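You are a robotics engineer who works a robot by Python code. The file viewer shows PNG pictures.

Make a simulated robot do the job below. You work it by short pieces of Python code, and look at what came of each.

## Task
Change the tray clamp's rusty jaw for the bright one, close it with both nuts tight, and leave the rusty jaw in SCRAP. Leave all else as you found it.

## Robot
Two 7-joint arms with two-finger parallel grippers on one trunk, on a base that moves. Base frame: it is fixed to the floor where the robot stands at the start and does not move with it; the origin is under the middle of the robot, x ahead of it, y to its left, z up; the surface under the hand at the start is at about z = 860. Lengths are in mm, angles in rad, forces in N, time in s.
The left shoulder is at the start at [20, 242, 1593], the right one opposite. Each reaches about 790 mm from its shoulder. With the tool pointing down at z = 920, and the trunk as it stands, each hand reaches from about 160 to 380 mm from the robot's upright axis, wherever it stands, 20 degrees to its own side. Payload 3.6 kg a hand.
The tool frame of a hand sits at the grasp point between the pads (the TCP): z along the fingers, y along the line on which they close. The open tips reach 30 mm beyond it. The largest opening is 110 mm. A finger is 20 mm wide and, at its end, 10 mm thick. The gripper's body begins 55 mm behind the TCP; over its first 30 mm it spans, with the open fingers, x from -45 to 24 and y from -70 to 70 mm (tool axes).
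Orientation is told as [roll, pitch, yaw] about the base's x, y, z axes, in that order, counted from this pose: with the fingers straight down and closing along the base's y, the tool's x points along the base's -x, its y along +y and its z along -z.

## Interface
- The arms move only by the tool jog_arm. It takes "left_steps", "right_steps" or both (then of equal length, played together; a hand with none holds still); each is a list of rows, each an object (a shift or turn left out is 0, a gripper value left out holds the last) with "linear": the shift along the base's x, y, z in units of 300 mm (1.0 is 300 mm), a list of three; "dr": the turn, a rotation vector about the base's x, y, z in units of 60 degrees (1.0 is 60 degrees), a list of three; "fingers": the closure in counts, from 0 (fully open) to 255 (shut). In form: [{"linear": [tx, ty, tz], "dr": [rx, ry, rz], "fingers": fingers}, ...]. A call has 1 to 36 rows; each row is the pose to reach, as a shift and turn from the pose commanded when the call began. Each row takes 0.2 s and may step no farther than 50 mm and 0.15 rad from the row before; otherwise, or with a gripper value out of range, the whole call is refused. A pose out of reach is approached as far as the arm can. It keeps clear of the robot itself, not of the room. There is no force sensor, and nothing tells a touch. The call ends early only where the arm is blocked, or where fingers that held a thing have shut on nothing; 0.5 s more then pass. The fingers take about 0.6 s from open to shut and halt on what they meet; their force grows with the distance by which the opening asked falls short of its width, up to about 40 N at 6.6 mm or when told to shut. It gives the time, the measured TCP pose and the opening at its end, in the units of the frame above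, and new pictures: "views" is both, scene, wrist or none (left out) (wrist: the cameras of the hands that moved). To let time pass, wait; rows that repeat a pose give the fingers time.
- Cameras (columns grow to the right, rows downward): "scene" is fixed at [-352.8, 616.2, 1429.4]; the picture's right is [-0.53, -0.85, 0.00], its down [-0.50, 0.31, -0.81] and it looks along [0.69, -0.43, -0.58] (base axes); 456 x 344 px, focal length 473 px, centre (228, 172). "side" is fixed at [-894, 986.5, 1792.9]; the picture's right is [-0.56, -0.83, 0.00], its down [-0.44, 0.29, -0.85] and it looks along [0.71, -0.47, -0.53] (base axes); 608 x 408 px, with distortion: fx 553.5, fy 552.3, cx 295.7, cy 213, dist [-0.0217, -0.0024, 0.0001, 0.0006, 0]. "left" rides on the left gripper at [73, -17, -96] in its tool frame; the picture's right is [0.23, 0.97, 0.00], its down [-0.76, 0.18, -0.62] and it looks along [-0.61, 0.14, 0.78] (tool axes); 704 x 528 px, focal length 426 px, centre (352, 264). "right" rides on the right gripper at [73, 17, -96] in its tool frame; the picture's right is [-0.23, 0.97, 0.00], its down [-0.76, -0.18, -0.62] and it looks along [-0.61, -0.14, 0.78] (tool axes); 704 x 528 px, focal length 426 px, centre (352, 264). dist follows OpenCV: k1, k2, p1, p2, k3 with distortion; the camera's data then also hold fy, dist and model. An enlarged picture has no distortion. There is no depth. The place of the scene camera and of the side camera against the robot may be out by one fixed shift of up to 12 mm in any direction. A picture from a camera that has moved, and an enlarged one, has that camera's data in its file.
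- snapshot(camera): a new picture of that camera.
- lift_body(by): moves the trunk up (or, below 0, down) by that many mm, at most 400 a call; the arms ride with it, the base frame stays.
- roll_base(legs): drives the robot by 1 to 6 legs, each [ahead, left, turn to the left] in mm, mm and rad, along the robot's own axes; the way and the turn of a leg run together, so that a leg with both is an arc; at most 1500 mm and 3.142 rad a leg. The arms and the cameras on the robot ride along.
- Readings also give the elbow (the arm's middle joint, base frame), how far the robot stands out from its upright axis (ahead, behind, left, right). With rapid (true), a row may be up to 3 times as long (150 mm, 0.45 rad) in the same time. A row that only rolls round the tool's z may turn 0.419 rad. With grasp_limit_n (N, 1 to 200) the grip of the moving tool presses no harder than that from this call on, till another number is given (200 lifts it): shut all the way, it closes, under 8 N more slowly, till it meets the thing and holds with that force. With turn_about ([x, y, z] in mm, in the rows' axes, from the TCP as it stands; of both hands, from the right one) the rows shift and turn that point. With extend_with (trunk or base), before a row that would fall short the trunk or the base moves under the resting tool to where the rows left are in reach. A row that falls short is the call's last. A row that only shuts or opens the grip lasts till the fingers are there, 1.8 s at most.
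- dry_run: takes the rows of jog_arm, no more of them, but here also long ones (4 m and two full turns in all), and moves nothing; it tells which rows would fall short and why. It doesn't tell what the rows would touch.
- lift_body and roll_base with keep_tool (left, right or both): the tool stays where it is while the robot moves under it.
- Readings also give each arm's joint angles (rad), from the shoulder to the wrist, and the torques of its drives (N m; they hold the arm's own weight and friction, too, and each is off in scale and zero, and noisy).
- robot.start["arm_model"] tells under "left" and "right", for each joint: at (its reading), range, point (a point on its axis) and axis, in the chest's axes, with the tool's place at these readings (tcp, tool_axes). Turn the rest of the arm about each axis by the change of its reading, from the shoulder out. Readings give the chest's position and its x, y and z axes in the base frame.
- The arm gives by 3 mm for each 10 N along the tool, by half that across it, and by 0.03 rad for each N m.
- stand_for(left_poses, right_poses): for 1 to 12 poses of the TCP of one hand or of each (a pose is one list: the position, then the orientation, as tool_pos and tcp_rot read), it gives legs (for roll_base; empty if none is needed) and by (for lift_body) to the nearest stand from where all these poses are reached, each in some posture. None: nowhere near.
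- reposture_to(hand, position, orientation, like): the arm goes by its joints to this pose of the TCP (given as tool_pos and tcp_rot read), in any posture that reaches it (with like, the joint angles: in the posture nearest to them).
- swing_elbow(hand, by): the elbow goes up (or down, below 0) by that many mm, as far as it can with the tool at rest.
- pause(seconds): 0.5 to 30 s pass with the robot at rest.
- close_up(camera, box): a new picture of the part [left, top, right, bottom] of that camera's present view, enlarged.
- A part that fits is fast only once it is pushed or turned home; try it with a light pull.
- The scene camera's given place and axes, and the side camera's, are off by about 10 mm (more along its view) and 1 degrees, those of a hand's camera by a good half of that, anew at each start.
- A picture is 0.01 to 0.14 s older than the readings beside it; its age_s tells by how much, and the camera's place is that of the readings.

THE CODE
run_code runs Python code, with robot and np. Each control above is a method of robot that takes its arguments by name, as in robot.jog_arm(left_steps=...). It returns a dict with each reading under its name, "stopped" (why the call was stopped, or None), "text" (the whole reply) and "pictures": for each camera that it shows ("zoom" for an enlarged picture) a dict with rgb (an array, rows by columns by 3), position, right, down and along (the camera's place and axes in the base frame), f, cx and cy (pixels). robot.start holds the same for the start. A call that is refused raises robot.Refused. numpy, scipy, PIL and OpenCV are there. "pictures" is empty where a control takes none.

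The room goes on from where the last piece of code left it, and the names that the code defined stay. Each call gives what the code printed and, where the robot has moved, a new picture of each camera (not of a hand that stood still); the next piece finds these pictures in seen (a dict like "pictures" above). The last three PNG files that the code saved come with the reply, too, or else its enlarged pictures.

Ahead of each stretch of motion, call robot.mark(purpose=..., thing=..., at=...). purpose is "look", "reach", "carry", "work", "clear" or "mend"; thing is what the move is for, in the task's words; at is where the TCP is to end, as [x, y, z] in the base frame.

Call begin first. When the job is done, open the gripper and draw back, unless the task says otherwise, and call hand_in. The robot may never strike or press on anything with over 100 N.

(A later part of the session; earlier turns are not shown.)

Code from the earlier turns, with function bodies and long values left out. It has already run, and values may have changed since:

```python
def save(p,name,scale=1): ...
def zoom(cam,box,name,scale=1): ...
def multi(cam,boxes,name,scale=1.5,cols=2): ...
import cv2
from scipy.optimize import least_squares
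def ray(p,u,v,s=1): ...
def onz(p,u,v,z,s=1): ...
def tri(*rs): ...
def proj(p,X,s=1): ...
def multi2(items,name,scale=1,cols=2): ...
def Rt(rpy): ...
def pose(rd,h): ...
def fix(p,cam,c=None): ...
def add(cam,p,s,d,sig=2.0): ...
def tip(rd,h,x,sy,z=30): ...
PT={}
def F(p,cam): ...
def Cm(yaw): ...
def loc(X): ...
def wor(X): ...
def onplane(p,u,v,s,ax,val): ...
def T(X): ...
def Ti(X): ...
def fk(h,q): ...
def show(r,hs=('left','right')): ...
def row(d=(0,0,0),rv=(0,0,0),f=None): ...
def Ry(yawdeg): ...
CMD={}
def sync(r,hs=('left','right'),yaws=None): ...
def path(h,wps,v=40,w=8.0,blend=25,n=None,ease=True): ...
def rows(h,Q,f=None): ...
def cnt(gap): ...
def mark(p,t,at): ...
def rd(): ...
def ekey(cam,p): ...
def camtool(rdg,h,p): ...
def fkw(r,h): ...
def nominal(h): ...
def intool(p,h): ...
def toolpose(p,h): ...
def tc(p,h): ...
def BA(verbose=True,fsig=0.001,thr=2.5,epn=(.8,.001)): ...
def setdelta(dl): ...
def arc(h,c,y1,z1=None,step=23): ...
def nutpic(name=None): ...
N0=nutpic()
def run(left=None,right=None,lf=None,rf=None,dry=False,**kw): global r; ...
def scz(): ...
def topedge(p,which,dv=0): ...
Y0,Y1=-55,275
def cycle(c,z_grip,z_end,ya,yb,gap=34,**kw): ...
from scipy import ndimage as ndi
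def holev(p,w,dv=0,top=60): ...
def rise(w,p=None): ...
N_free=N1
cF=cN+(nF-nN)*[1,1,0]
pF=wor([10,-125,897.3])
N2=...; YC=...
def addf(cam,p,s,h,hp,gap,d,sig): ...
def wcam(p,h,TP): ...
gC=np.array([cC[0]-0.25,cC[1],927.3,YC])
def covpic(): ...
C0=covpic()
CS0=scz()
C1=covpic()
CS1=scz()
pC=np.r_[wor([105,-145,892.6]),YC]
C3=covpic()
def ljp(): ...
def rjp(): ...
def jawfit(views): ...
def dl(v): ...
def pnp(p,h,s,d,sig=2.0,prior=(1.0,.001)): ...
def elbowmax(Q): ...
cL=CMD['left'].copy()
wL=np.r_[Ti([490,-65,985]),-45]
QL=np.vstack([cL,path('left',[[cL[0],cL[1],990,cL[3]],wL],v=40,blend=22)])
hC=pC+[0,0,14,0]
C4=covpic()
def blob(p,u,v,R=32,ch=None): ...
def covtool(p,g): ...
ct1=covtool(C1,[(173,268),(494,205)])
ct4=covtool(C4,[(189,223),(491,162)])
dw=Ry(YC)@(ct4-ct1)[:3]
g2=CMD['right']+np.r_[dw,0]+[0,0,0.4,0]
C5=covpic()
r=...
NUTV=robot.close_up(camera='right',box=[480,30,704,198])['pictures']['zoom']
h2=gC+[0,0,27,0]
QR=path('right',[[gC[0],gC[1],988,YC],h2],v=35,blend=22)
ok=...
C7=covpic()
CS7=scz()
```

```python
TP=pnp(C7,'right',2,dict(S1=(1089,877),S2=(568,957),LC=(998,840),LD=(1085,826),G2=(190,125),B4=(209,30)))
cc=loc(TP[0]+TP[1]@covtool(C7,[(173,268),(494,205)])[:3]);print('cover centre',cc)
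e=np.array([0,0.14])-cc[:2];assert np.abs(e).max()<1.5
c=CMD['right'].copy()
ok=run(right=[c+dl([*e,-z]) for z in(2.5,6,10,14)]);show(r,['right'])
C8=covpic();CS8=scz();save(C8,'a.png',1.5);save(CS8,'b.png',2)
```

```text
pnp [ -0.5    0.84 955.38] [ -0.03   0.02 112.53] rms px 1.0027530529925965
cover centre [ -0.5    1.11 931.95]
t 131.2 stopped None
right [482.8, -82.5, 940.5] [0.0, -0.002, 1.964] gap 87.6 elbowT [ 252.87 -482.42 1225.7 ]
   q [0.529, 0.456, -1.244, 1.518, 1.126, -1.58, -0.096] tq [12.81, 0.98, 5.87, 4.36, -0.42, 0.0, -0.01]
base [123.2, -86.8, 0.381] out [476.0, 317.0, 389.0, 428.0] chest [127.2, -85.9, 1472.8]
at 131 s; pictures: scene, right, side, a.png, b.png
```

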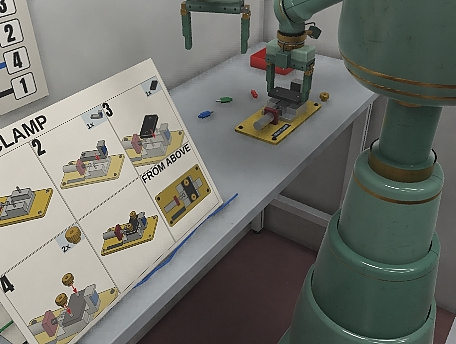

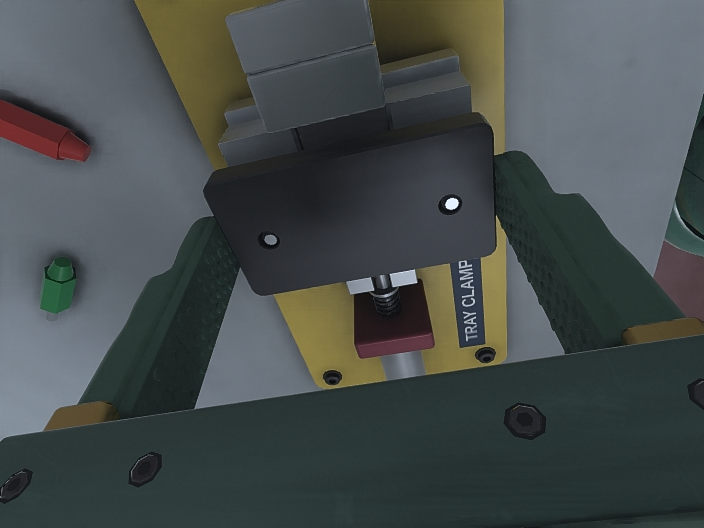

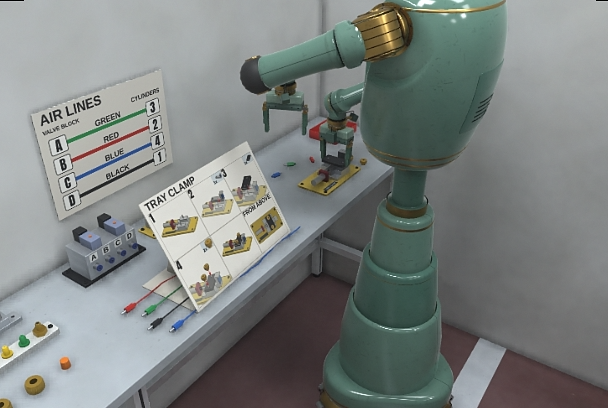

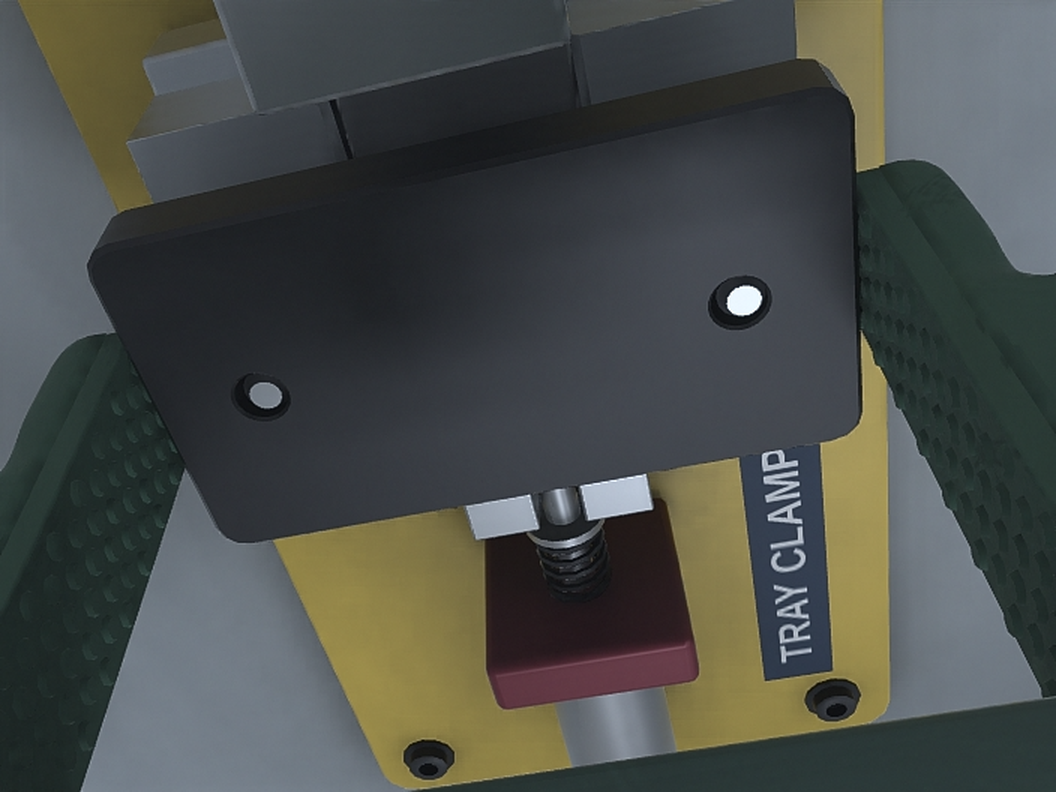

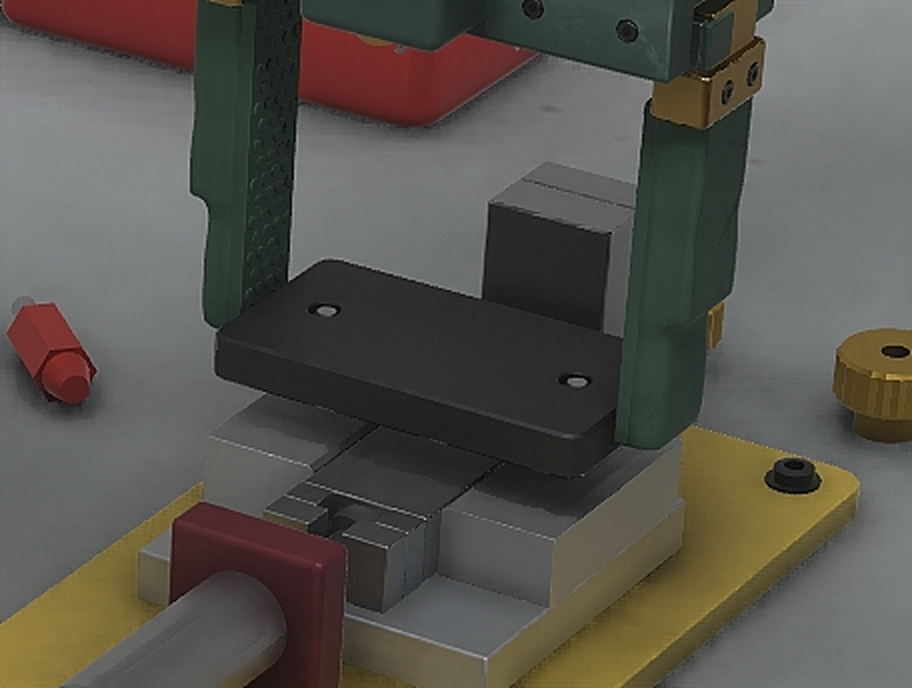

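```python
c=CMD['right'].copy()
mark('carry','cover of the tray clamp',c+dl([-.4,0,-12.4]))
ok=run(right=[c+dl([-.4,0,-z]) for z in(5,10,12.4)]);show(r,['right']);CS9=scz()
mark('clear','cover of the tray clamp',CMD['right'])
ok=run(right=[CMD['right']],rf=cnt(100));C9=covpic();CS10=scz()
save({'rgb':np.hstack([C0['rgb'],C9['rgb']])},'a.png');save({'rgb':np.hstack([CS0['rgb'],CS10['rgb']])},'b.png',1.7);save(NUTV,'c.png',1)
```

```text
t 132.2 stopped None
right [482.3, -82.5, 929.4] [-0.002, 0.0, 1.964] gap 87.6 elbowT [ 254.27 -475.32 1223.8 ]
   q [0.52, 0.438, -1.25, 1.47, 1.1, -1.536, -0.126] tq [12.32, 1.69, 5.21, 3.82, -0.82, 0.03, 0.05]
base [123.2, -86.8, 0.381] out [475.0, 317.0, 389.0, 423.0] chest [126.1, -86.4, 1472.9]
at 133 s; pictures: scene, right, side, a.png, b.png, c.png
```

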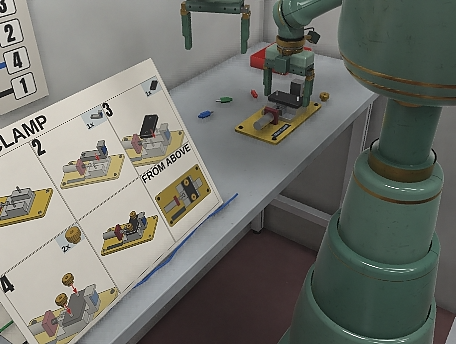

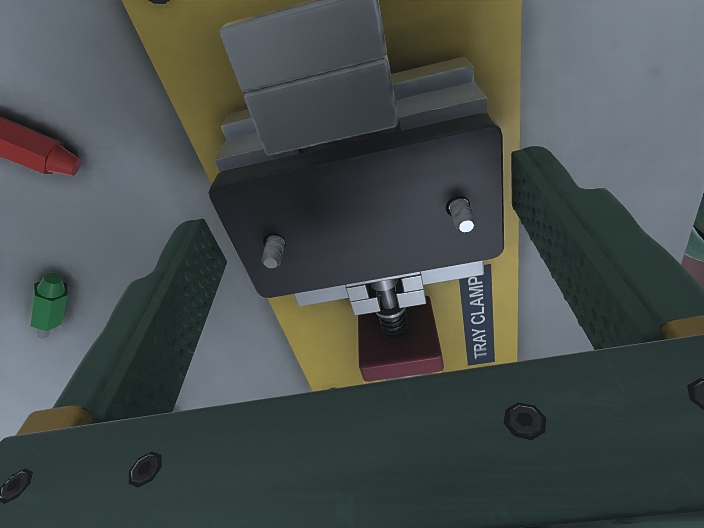

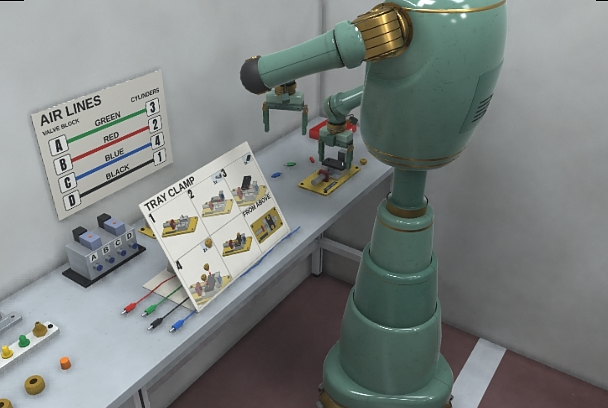

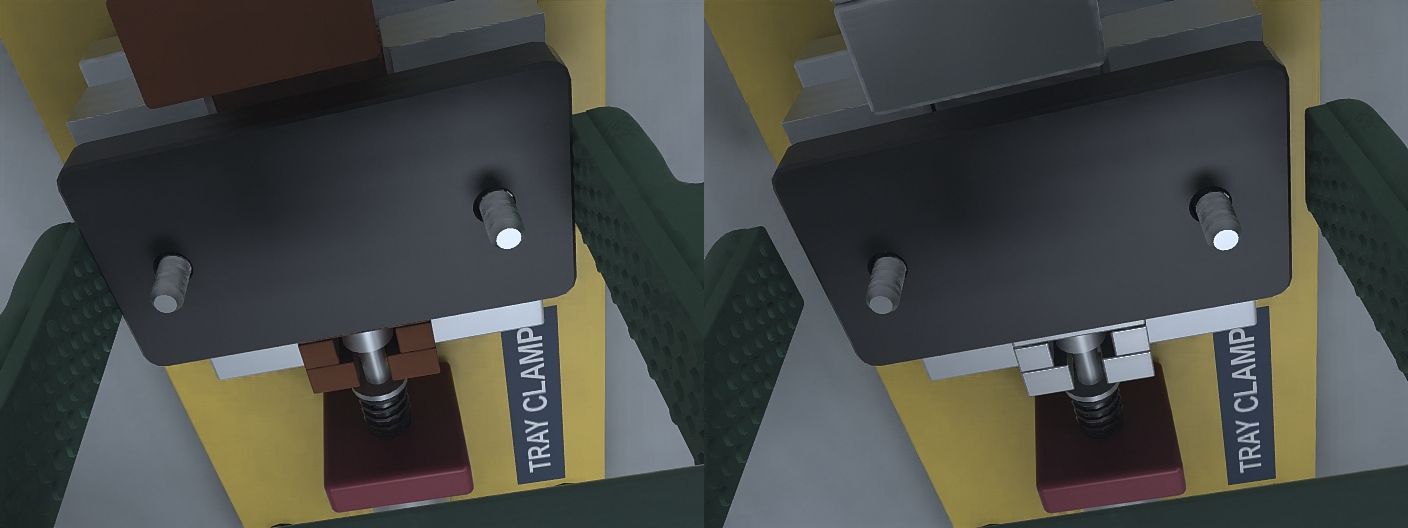

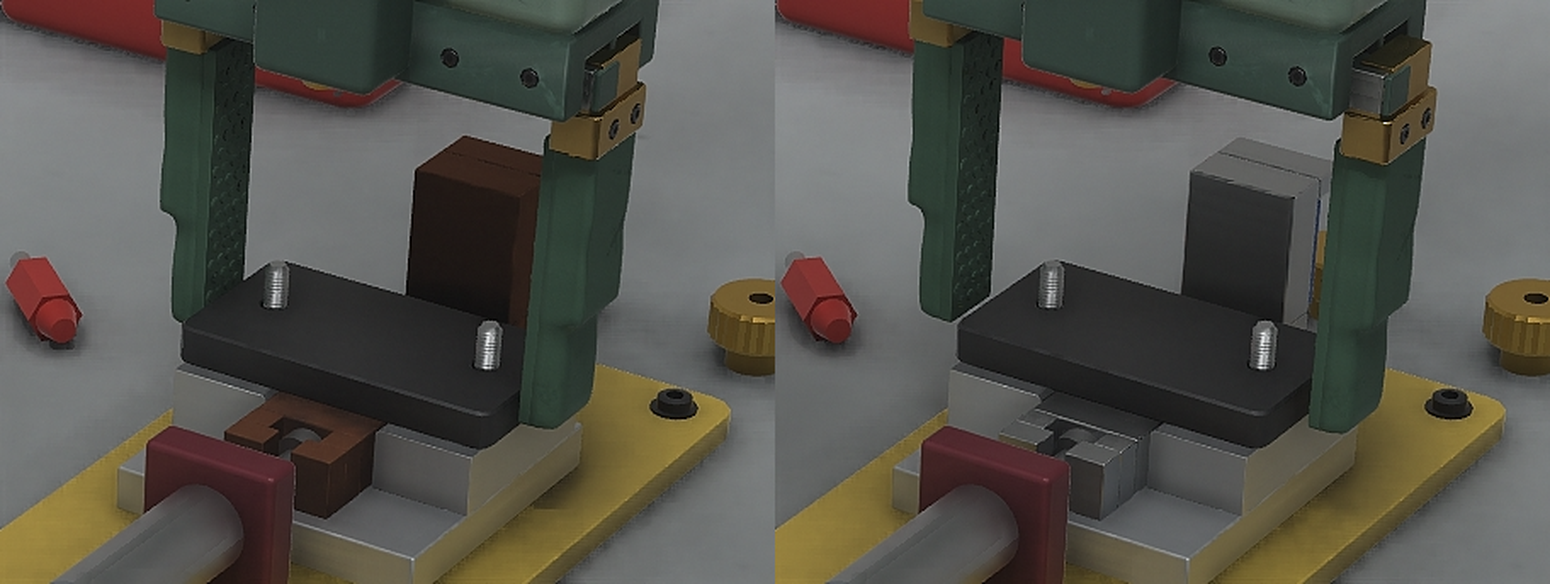

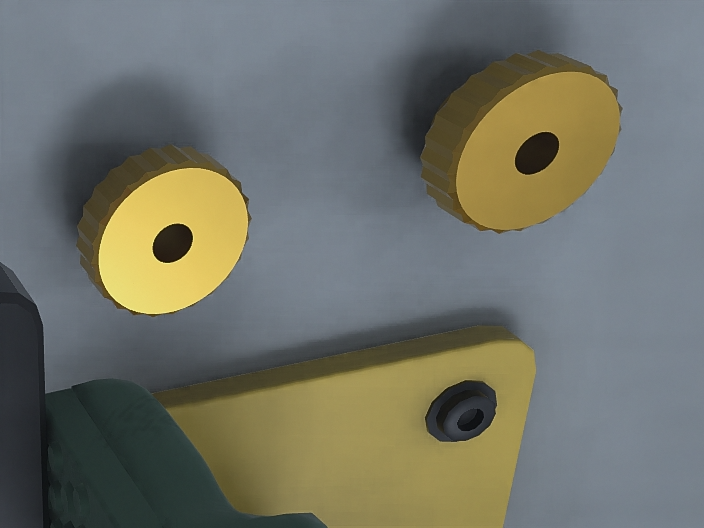

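```python
def holepts(p,u=347,v=277):
    im=p['rgb'].astype(float)[...,0];x,y,ab=blob(p,u,v,R=85,ch=0);out=[]
    for t in np.linspace(0,2*np.pi,90,endpoint=False):
        rr=np.arange(28,56,0.1);s=ndi.map_coordinates(ndi.gaussian_filter(im,0.6) if False else im,[y-.5+rr*np.sin(t),x-.5+rr*np.cos(t)],order=1)
        g=ndi.gaussian_filter1d(s,8,order=1);k=np.argmax(g);out.append((x+rr[k]*np.cos(t),y+rr[k]*np.sin(t)))
    return np.array(out)
def circ(P):
    o=least_squares(lambda x:np.linalg.norm(P[:,:2]-x[:2],axis=1)-x[2],[*P[:,:2].mean(0),3],loss='soft_l1',f_scale=0.03);return o.x
def nuttool(p,u=347,v=277,R=None):
    cam=tc(p,'right');H=holepts(p,u,v);c=circ(np.array([onz(cam,*h,16.) for h in H]))
    if R is None: return c
    o=cam['position'];return o+(np.r_[c[:2],16.]-o)*R/c[2]
c0=nuttool(N0);RH=c0[2];print(c0,nuttool(N_free,R=RH),nuttool(N2,347,263,R=RH))
c=CMD['right'].copy();gF=np.r_[pF[:2],897.0,205]
Q=path('right',[[c[0],c[1],992,YC+4],[gF[0],gF[1],990,180],gF],v=32,blend=28)
f=[cnt(100) if q[2]<965 and i<len(Q)/2 else cnt(40) for i,q in enumerate(Q)];print(len(Q),min(elbowmax(Q)))
if run(right=Q,dry=True):
    mark('reach','far nut',gF);ok=run(right=Q,rf=f);show(r,['right'])
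N1=nutpic('a.png');nt=nuttool(N1,R=RH);print(nt)
```

```text
[ 0.14 -0.04  3.26] [ 0.28 -0.08 16.41] [ 0.02  0.09 18.17]
14 -653
dry: every row is in reach
t 136.2 stopped None
right [539.6, -196.2, 897.0] [-0.003, -0.001, -2.705] gap 40.4 elbowT [ 246.86 -541.88 1252.6 ]
   q [0.576, 0.668, -1.358, 1.367, 1.173, -1.197, -2.044] tq [11.11, 4.58, 4.61, 3.25, -0.02, -0.05, 0.04]
base [123.2, -86.8, 0.381] out [477.0, 317.0, 388.0, 485.0] chest [128.3, -86.6, 1472.9]
[ 0.49 -1.33 17.79]
at 136 s; pictures: scene, right, side, a.png
```

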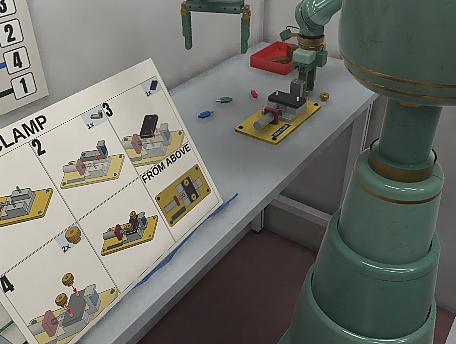

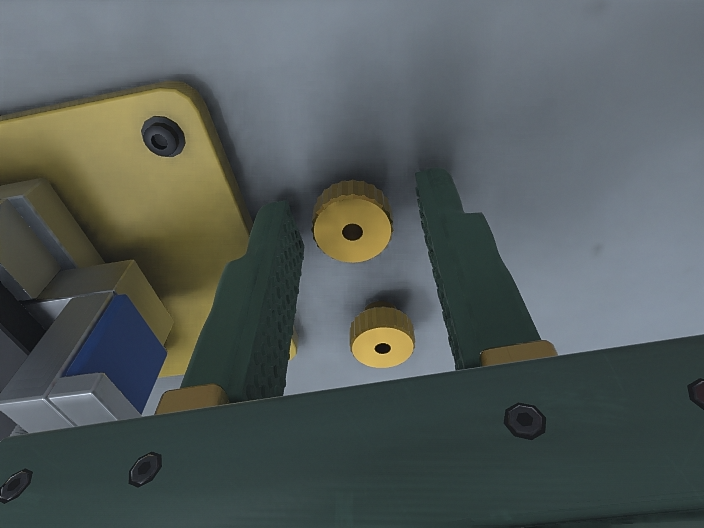

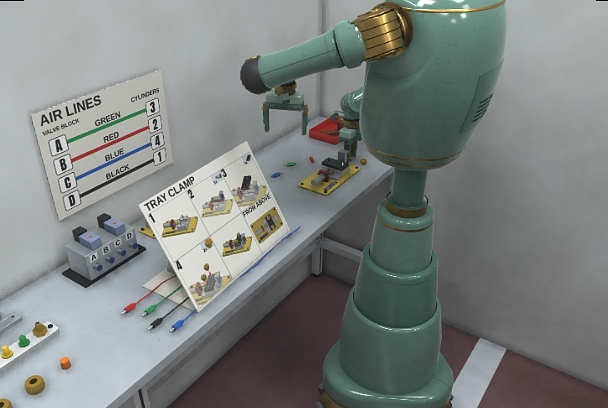

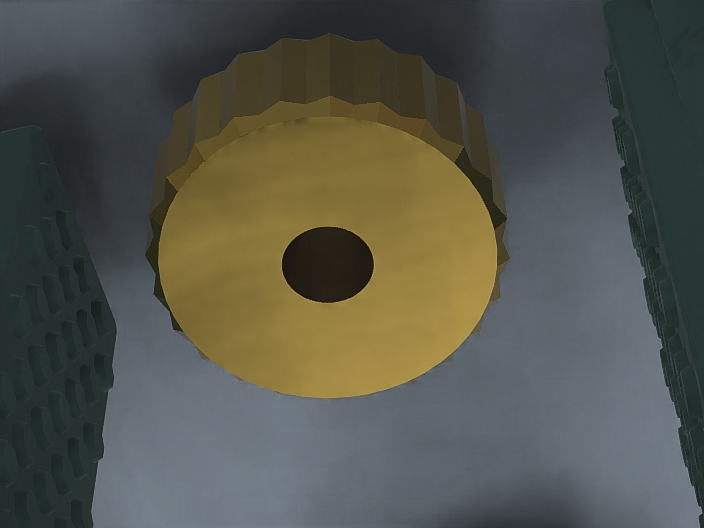

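```python
g=CMD['right']+np.r_[Ry(205)@(nt-[0.1,0,16.2]),0]
ok=run(right=[g,g],rf=[cnt(40),255]);N1=nutpic();nt=nuttool(N1,R=RH);print(r['right_finger_gap'],nt)
hF=np.r_[cF[:2],957,Y1]
Q=path('right',[[g[0],g[1],992,225],[hF[0],hF[1],990,Y1-4],hF],v=32,blend=24);print(len(Q),min(elbowmax(Q)))
if ok and abs(nt[0])<1 and run(right=Q,dry=True):
    mark('carry','far nut',hF);ok=run(right=Q);show(r,['right'])
N1=nutpic();nt=nuttool(N1,R=RH);print(nt)
R8=zoom('right',[90,0,490,300],'a.png',2);SCa=scz();save(SCa,'b.png',3)
```

```text
24.3 [ 0.7  -0.06 16.45]
11 -652
dry: every row is in reach
t 140.3 stopped None
right [510.6, -70.8, 956.4] [0.001, 0.003, -1.483] gap 24.3 elbowT [ 307.62 -482.28 1263.4 ]
   q [0.771, 0.464, -1.504, 1.466, 1.271, -1.442, -2.897] tq [12.78, 0.61, 5.81, 3.28, 0.04, -0.06, 0.09]
base [123.2, -86.8, 0.381] out [477.0, 317.0, 389.0, 422.0] chest [128.3, -86.3, 1472.9]
[ 0.8  -0.04 16.32]
at 140 s; pictures: scene, right, side, a.png, b.png
```

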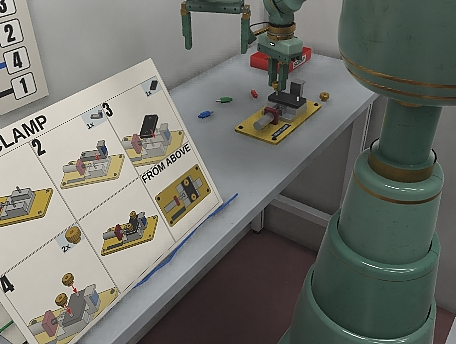

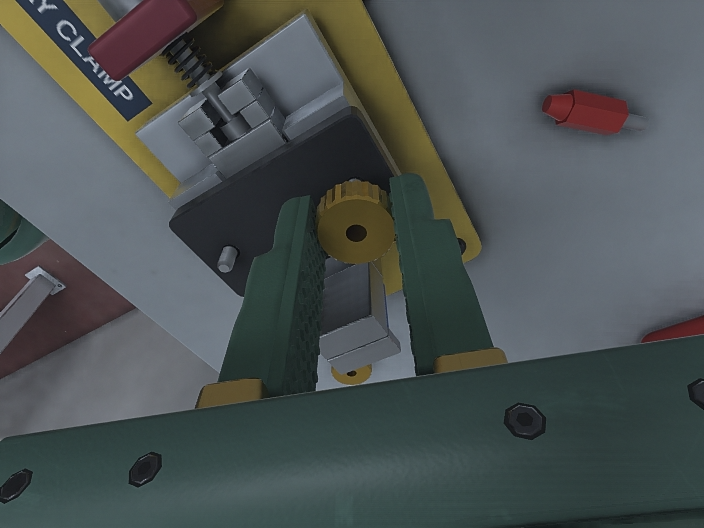

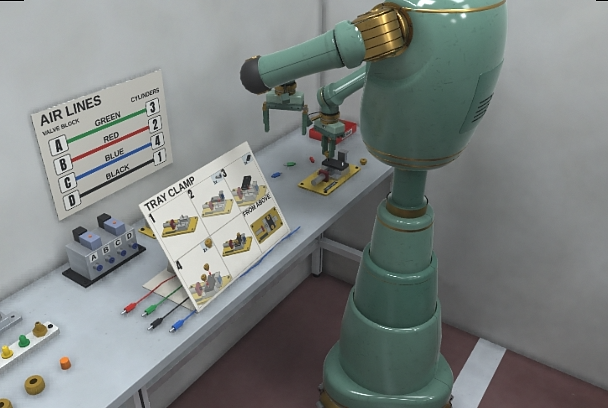

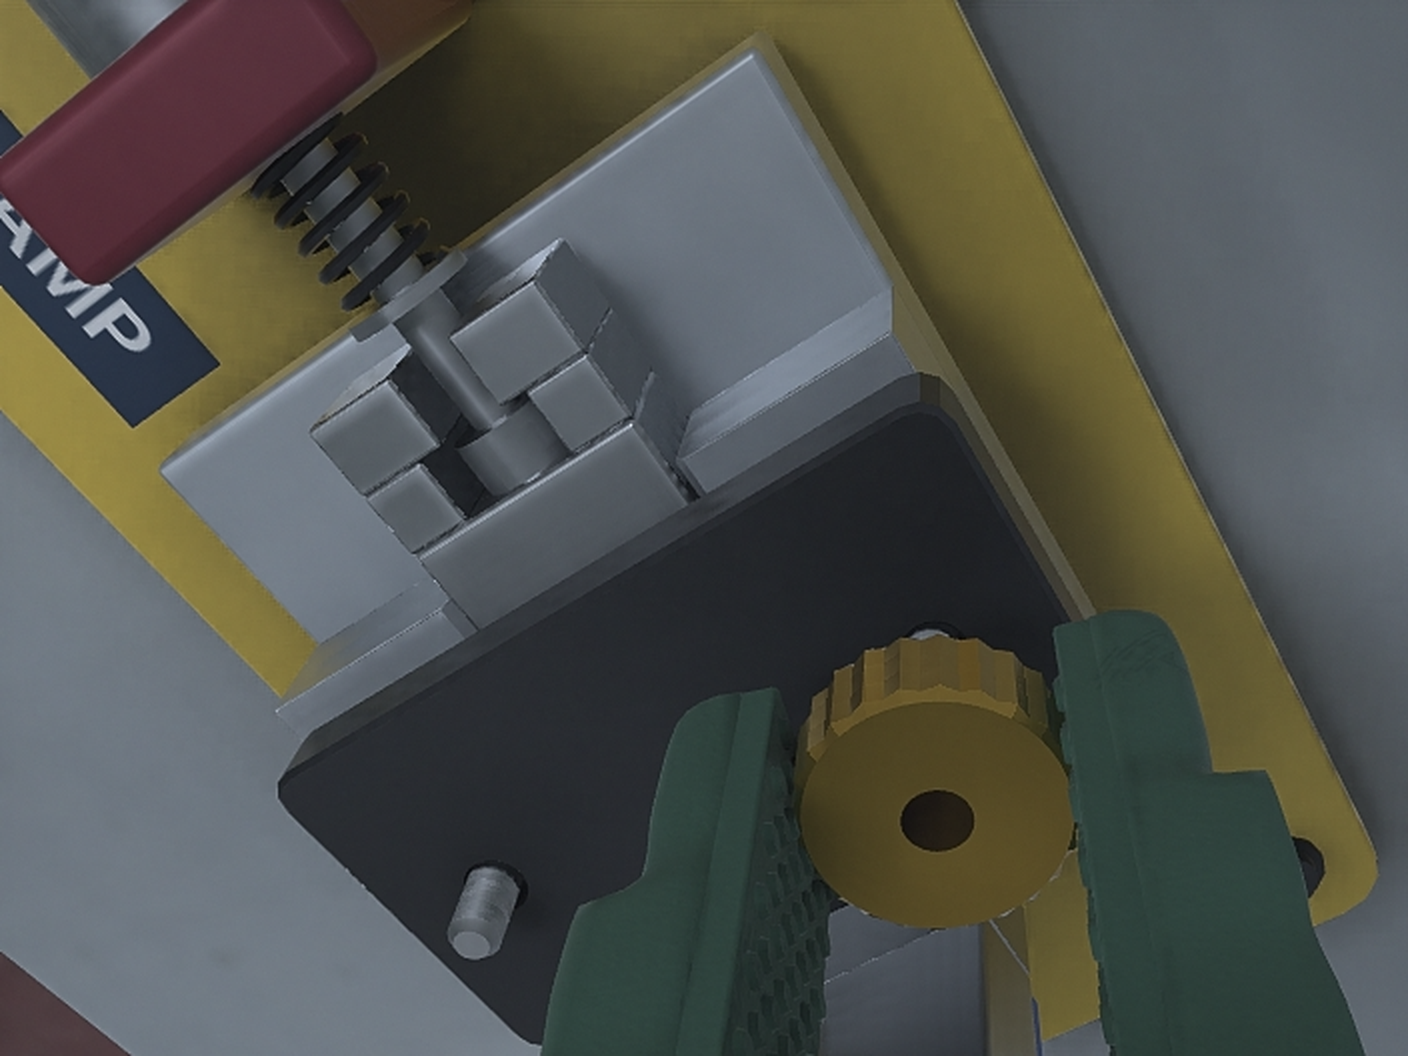

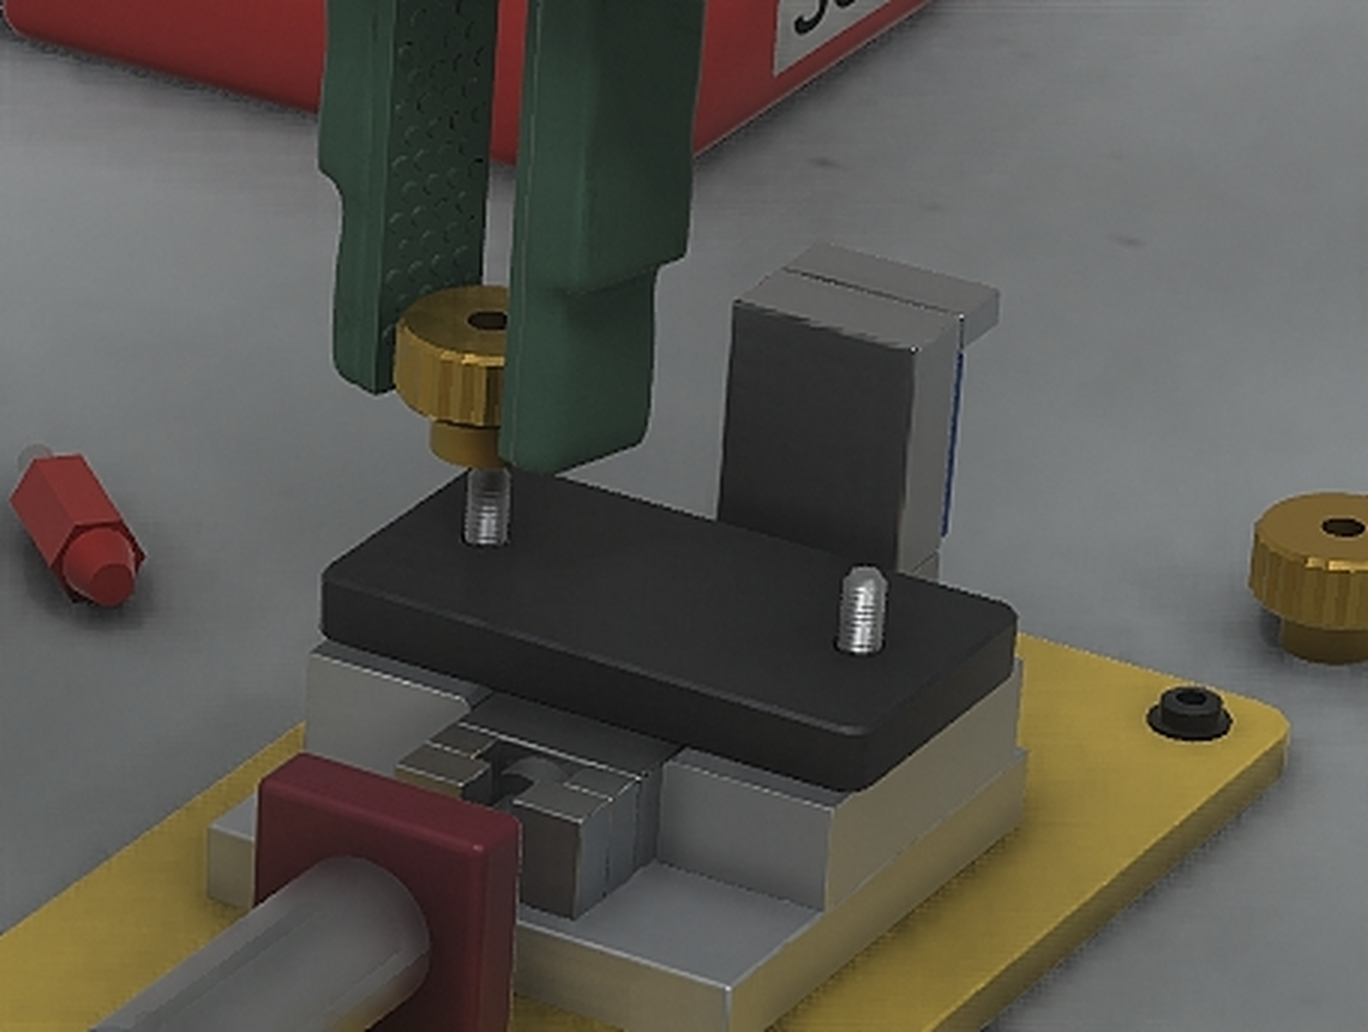

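```python
TP=pnp(R8,'right',2,dict(TN=(472,945.5),LA=(219,365),LB=(134,427),B1=(161,471),B3=(752,52),G3=(277,712),G1=(893,334)))
nw=TP[0]+TP[1]@nt;print('nut',loc(nw),'cmd',loc(CMD['right'][:3]),'rise',rise('F',SCa))
sca=F(SCa,'scene');bias=np.array([492.5,413])-proj(sca,PT['nF'],3)
n2,er=tri(ray(wcam(R8,'right',TP),937.5,821,2),ray(sca,489-bias[0],320-bias[1],3));print(loc(n2),er)
ax_F=(PT['nF']+PT['TF'])[:2]/2;e=ax_F-(nw+n2)[:2]/2;print(e);assert np.abs(e).max()<2
c=CMD['right'].copy();h0=n2[2]-PT['nF'][2];print('h0',h0)
cF2=np.r_[c[:2]+ax_F-TP[0][:2],c[2]-h0]   # command that puts the tool on the stud's axis with the nut seated
ok=run(right=[c+[*e,-z,0] for z in(1.5,4.5,8,h0-3.0)]);show(r,['right'])
SCa=scz();save(SCa,'b.png',3);print('rise',rise('F',SCa));N1=nutpic('a.png');print(nuttool(N1,R=RH))
```

```text
pnp [ 31.01   0.69 956.45] [  0.15   0.19 -84.91] rms px 1.2533811190768525
nut [ 31.27   1.51 940.13] cmd [ 30.46   0.17 957.  ] rise 14.230960869773577
[ 30.96   0.92 938.97] [0.07, 0.07]
[-0.57 -1.42]
h0 14.222820914353179
t 141.4 stopped None
right [509.9, -72.0, 944.9] [0.001, 0.003, -1.483] gap 24.3 elbowT [ 303.71 -484.68 1262.1 ]
   q [0.757, 0.456, -1.508, 1.433, 1.253, -1.41, -2.92] tq [12.79, 0.75, 5.2, 2.34, -0.32, -0.1, 0.03]
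base [123.2, -86.7, 0.381] out [477.0, 317.0, 389.0, 420.0] chest [128.3, -86.2, 1472.9]
rise 5.049695792500305
[ 1.04 -0.01 16.34]
at 141 s; pictures: scene, right, side, b.png, a.png
```

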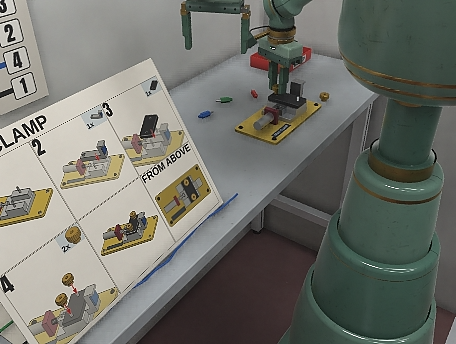

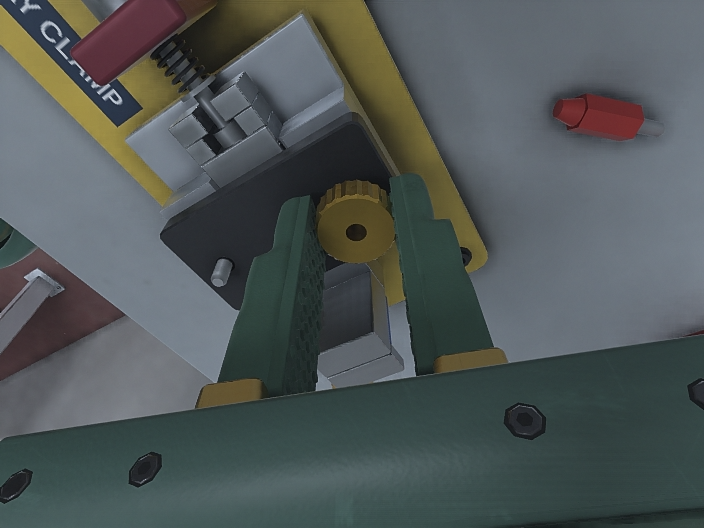

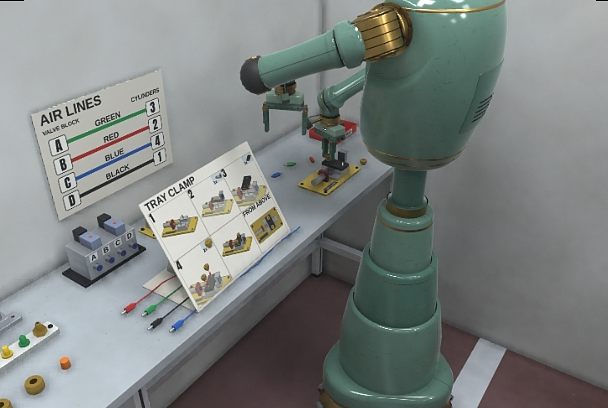

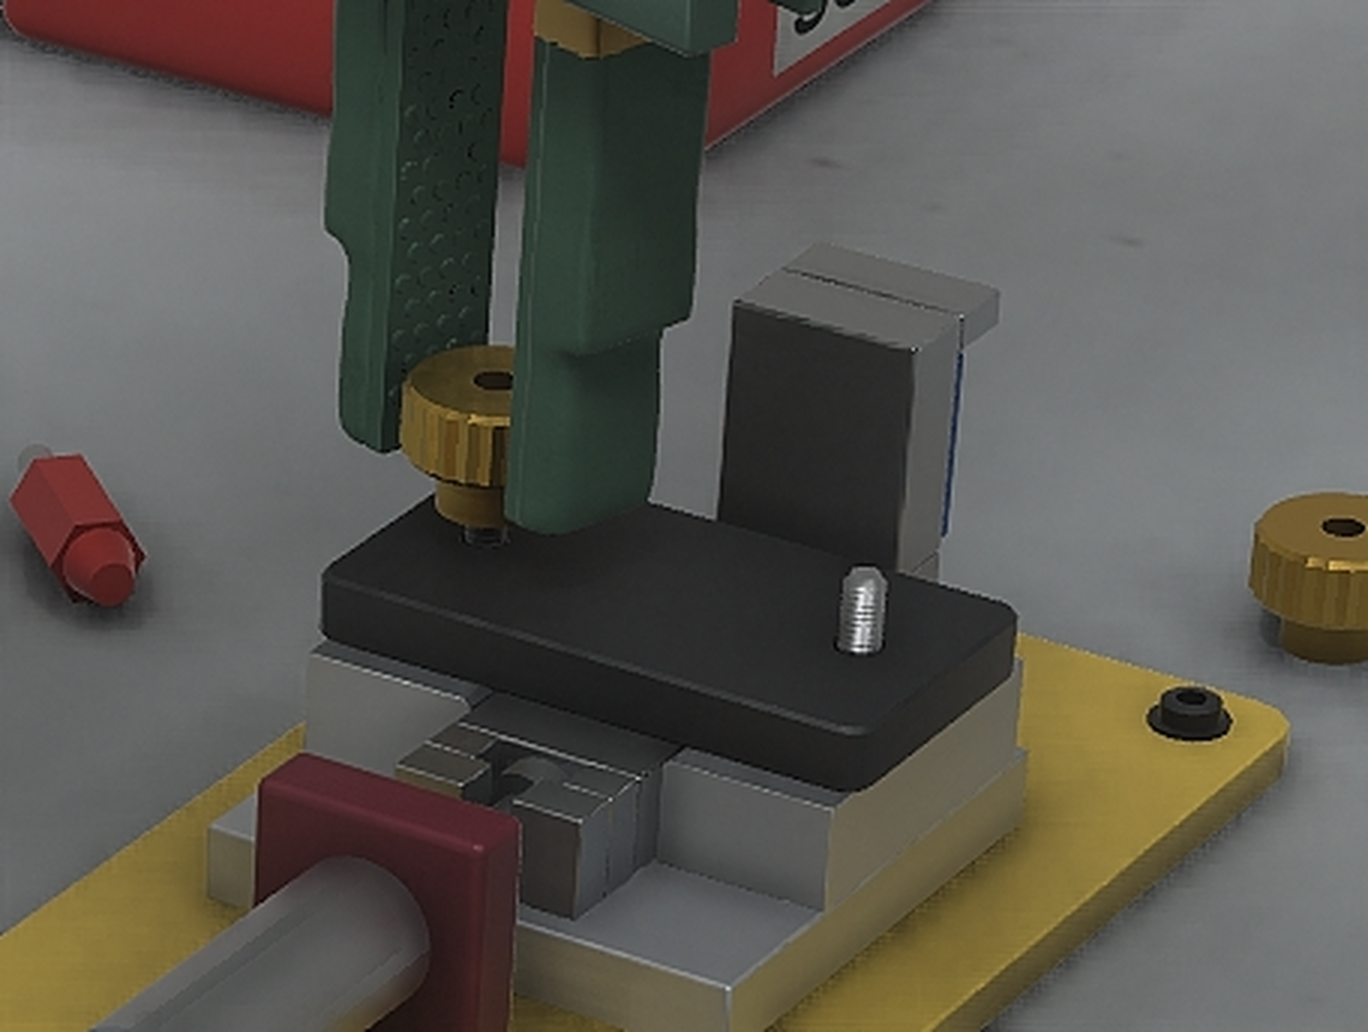

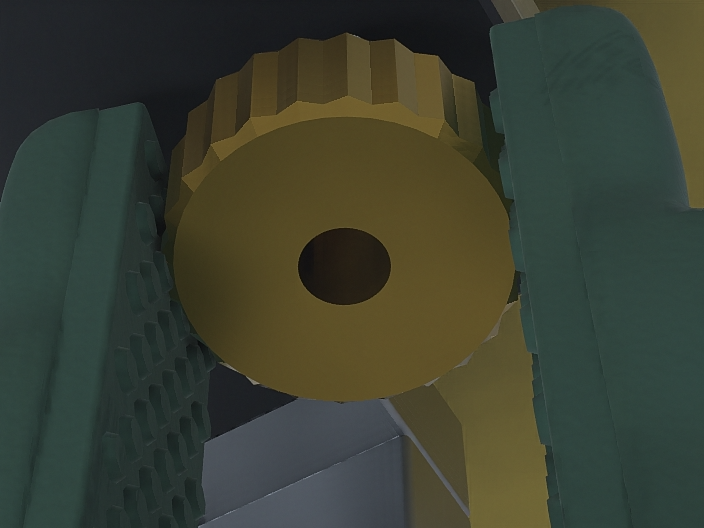

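```python
def ecc_arc(y1,z1,ex):
    c=CMD['right'].copy();Q=arc('right',c,y1,z1);a=c[:3]+Ry(c[3])@[ex,0,0]
    for q in Q: q[:2]=(a-Ry(q[3])@[ex,0,0])[:2]
    return Q
mark('work','far nut',cF2+[0,0,3])
try: ok=run(right=ecc_arc(Y0,CMD['right'][2]-0.8,0.8))
except robot.Refused as ex_:
    print('refused',ex_);ok=run(right=np.vstack([[*cF2[:2],CMD['right'][2],Y1],arc('right',[*cF2[:2],CMD['right'][2]],Y0,CMD['right'][2]-0.8)]))
show(r,['right'])
Na=N1;SCa=scz();save(SCa,'b.png',3);print('rise',rise('F',SCa));N1=nutpic();print(nuttool(N1,R=RH));save({'rgb':np.hstack([Na['rgb'],N1['rgb']])},'a.png')
```

```text
t 145.0 stopped None
right [510.1, -72.6, 944.6] [-0.001, 0.005, -0.965] gap 24.3 elbowT [ 180.93 -375.31 1171.8 ]
   q [0.175, 0.054, -0.44, 1.422, 0.721, -1.878, 2.372] tq [7.67, -0.39, 1.47, 4.83, -0.36, -0.61, 0.1]
base [123.2, -86.7, 0.381] out [477.0, 317.0, 389.0, 310.0] chest [127.4, -85.2, 1473.4]
rise 3.0749729652424165
[ 1.   -0.01 16.37]
at 145 s; pictures: scene, right, side, b.png, a.png
```

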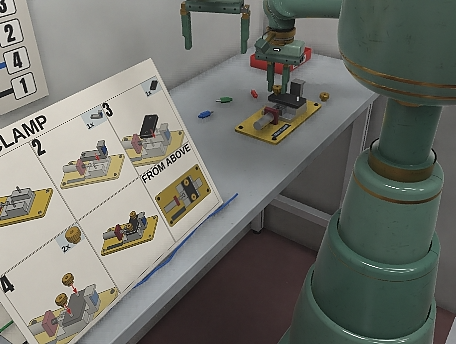

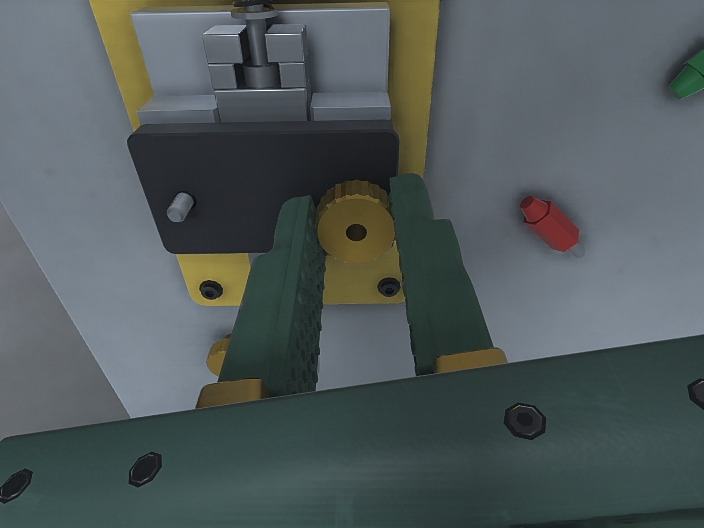

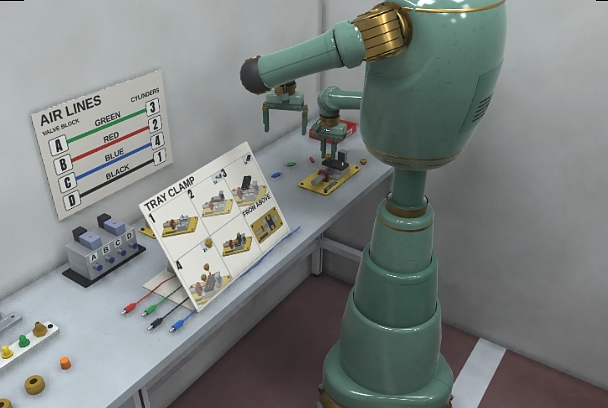

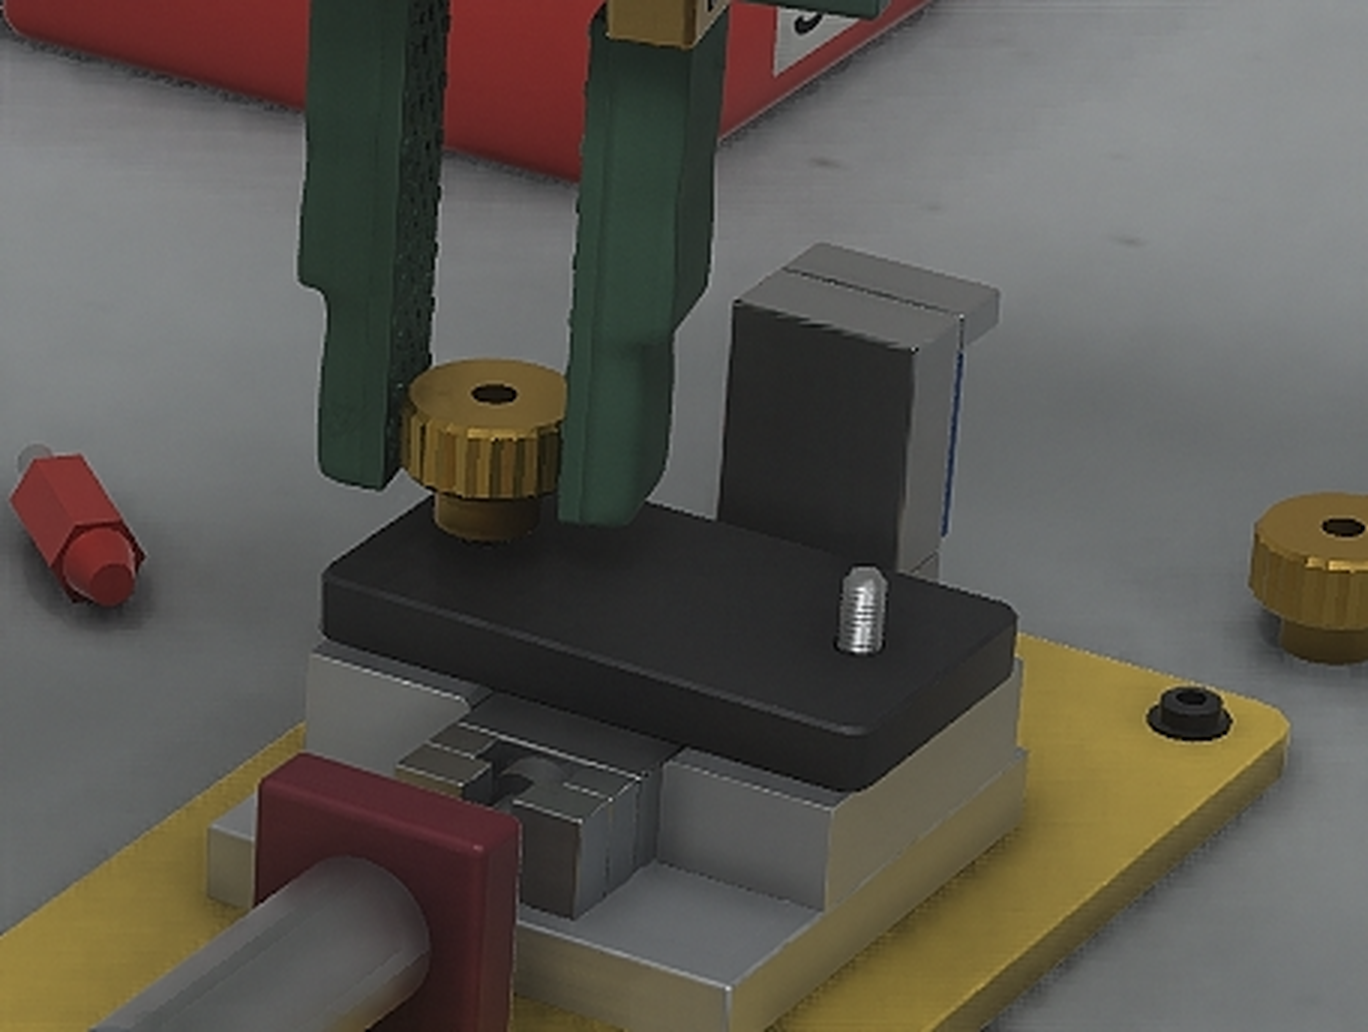

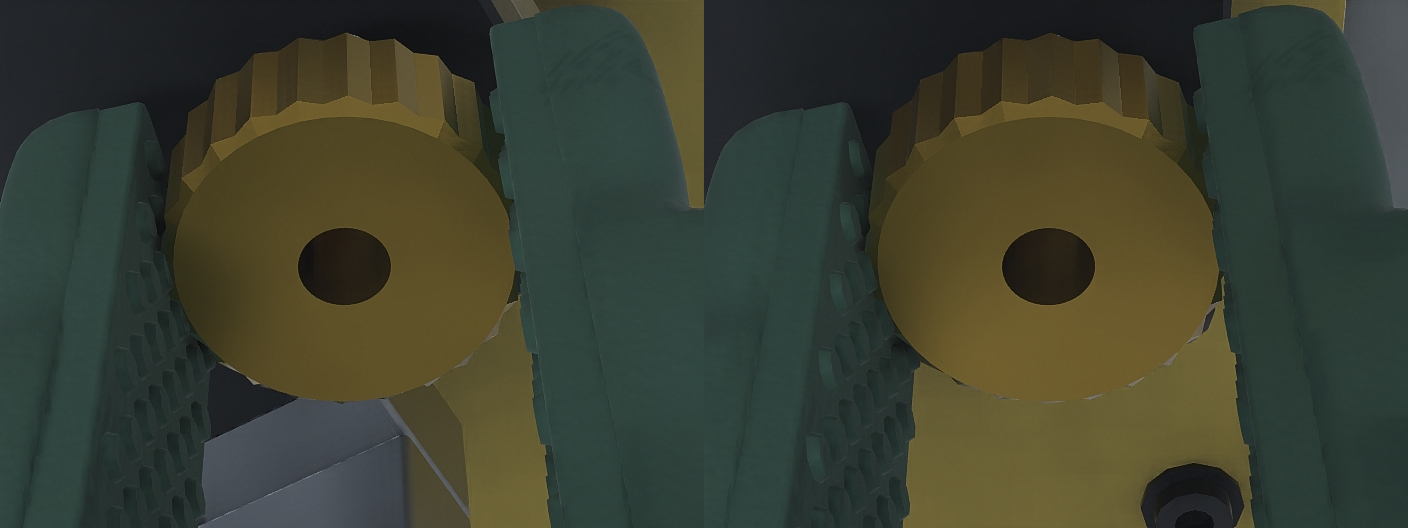

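```python
left_=4-330/360;YA,YB=250,-40
for k in range(3):
    mark('work','far nut',cF2+[0,0,left_-290/360])
    ok=cycle(cF2,cF2[2]-0.7+left_,cF2[2]-0.7+left_-290/360,YA,YB);left_-=290/360
    SCa=scz();h_=rise('F',SCa);N1=nutpic();print(r['time'],'rise',round(h_,2),'expected',round(left_,2),nuttool(N1,R=RH),r['right_finger_gap'],r['right_joint torques'],r['right_tcp_rot'])
    if not ok or abs(h_-left_)>0.3: break
save(SCa,'b.png',2);save(N1,'a.png')
```

```text
152.5 rise 2.3 expected 2.28 [ 0.72 -0.04 15.82] 24.4 [8.81, -0.89, 2.03, 5.58, -0.39, -0.56, 0.07] [0.001, 0.0, -0.704]
159.8 rise 1.38 expected 1.47 [ 0.96 -0.02 15.87] 24.4 [8.54, -1.16, 1.75, 5.3, -0.16, -0.52, 0.12] [0.002, 0.0, -0.704]
167.0 rise 0.5 expected 0.67 [ 1.45 -0.04 16.19] 25.0 [8.68, -1.81, 1.98, 5.54, 0.09, -0.34, 0.06] [0.0, -0.003, -0.704]
at 167 s; pictures: scene, right, side, b.png, a.png
```

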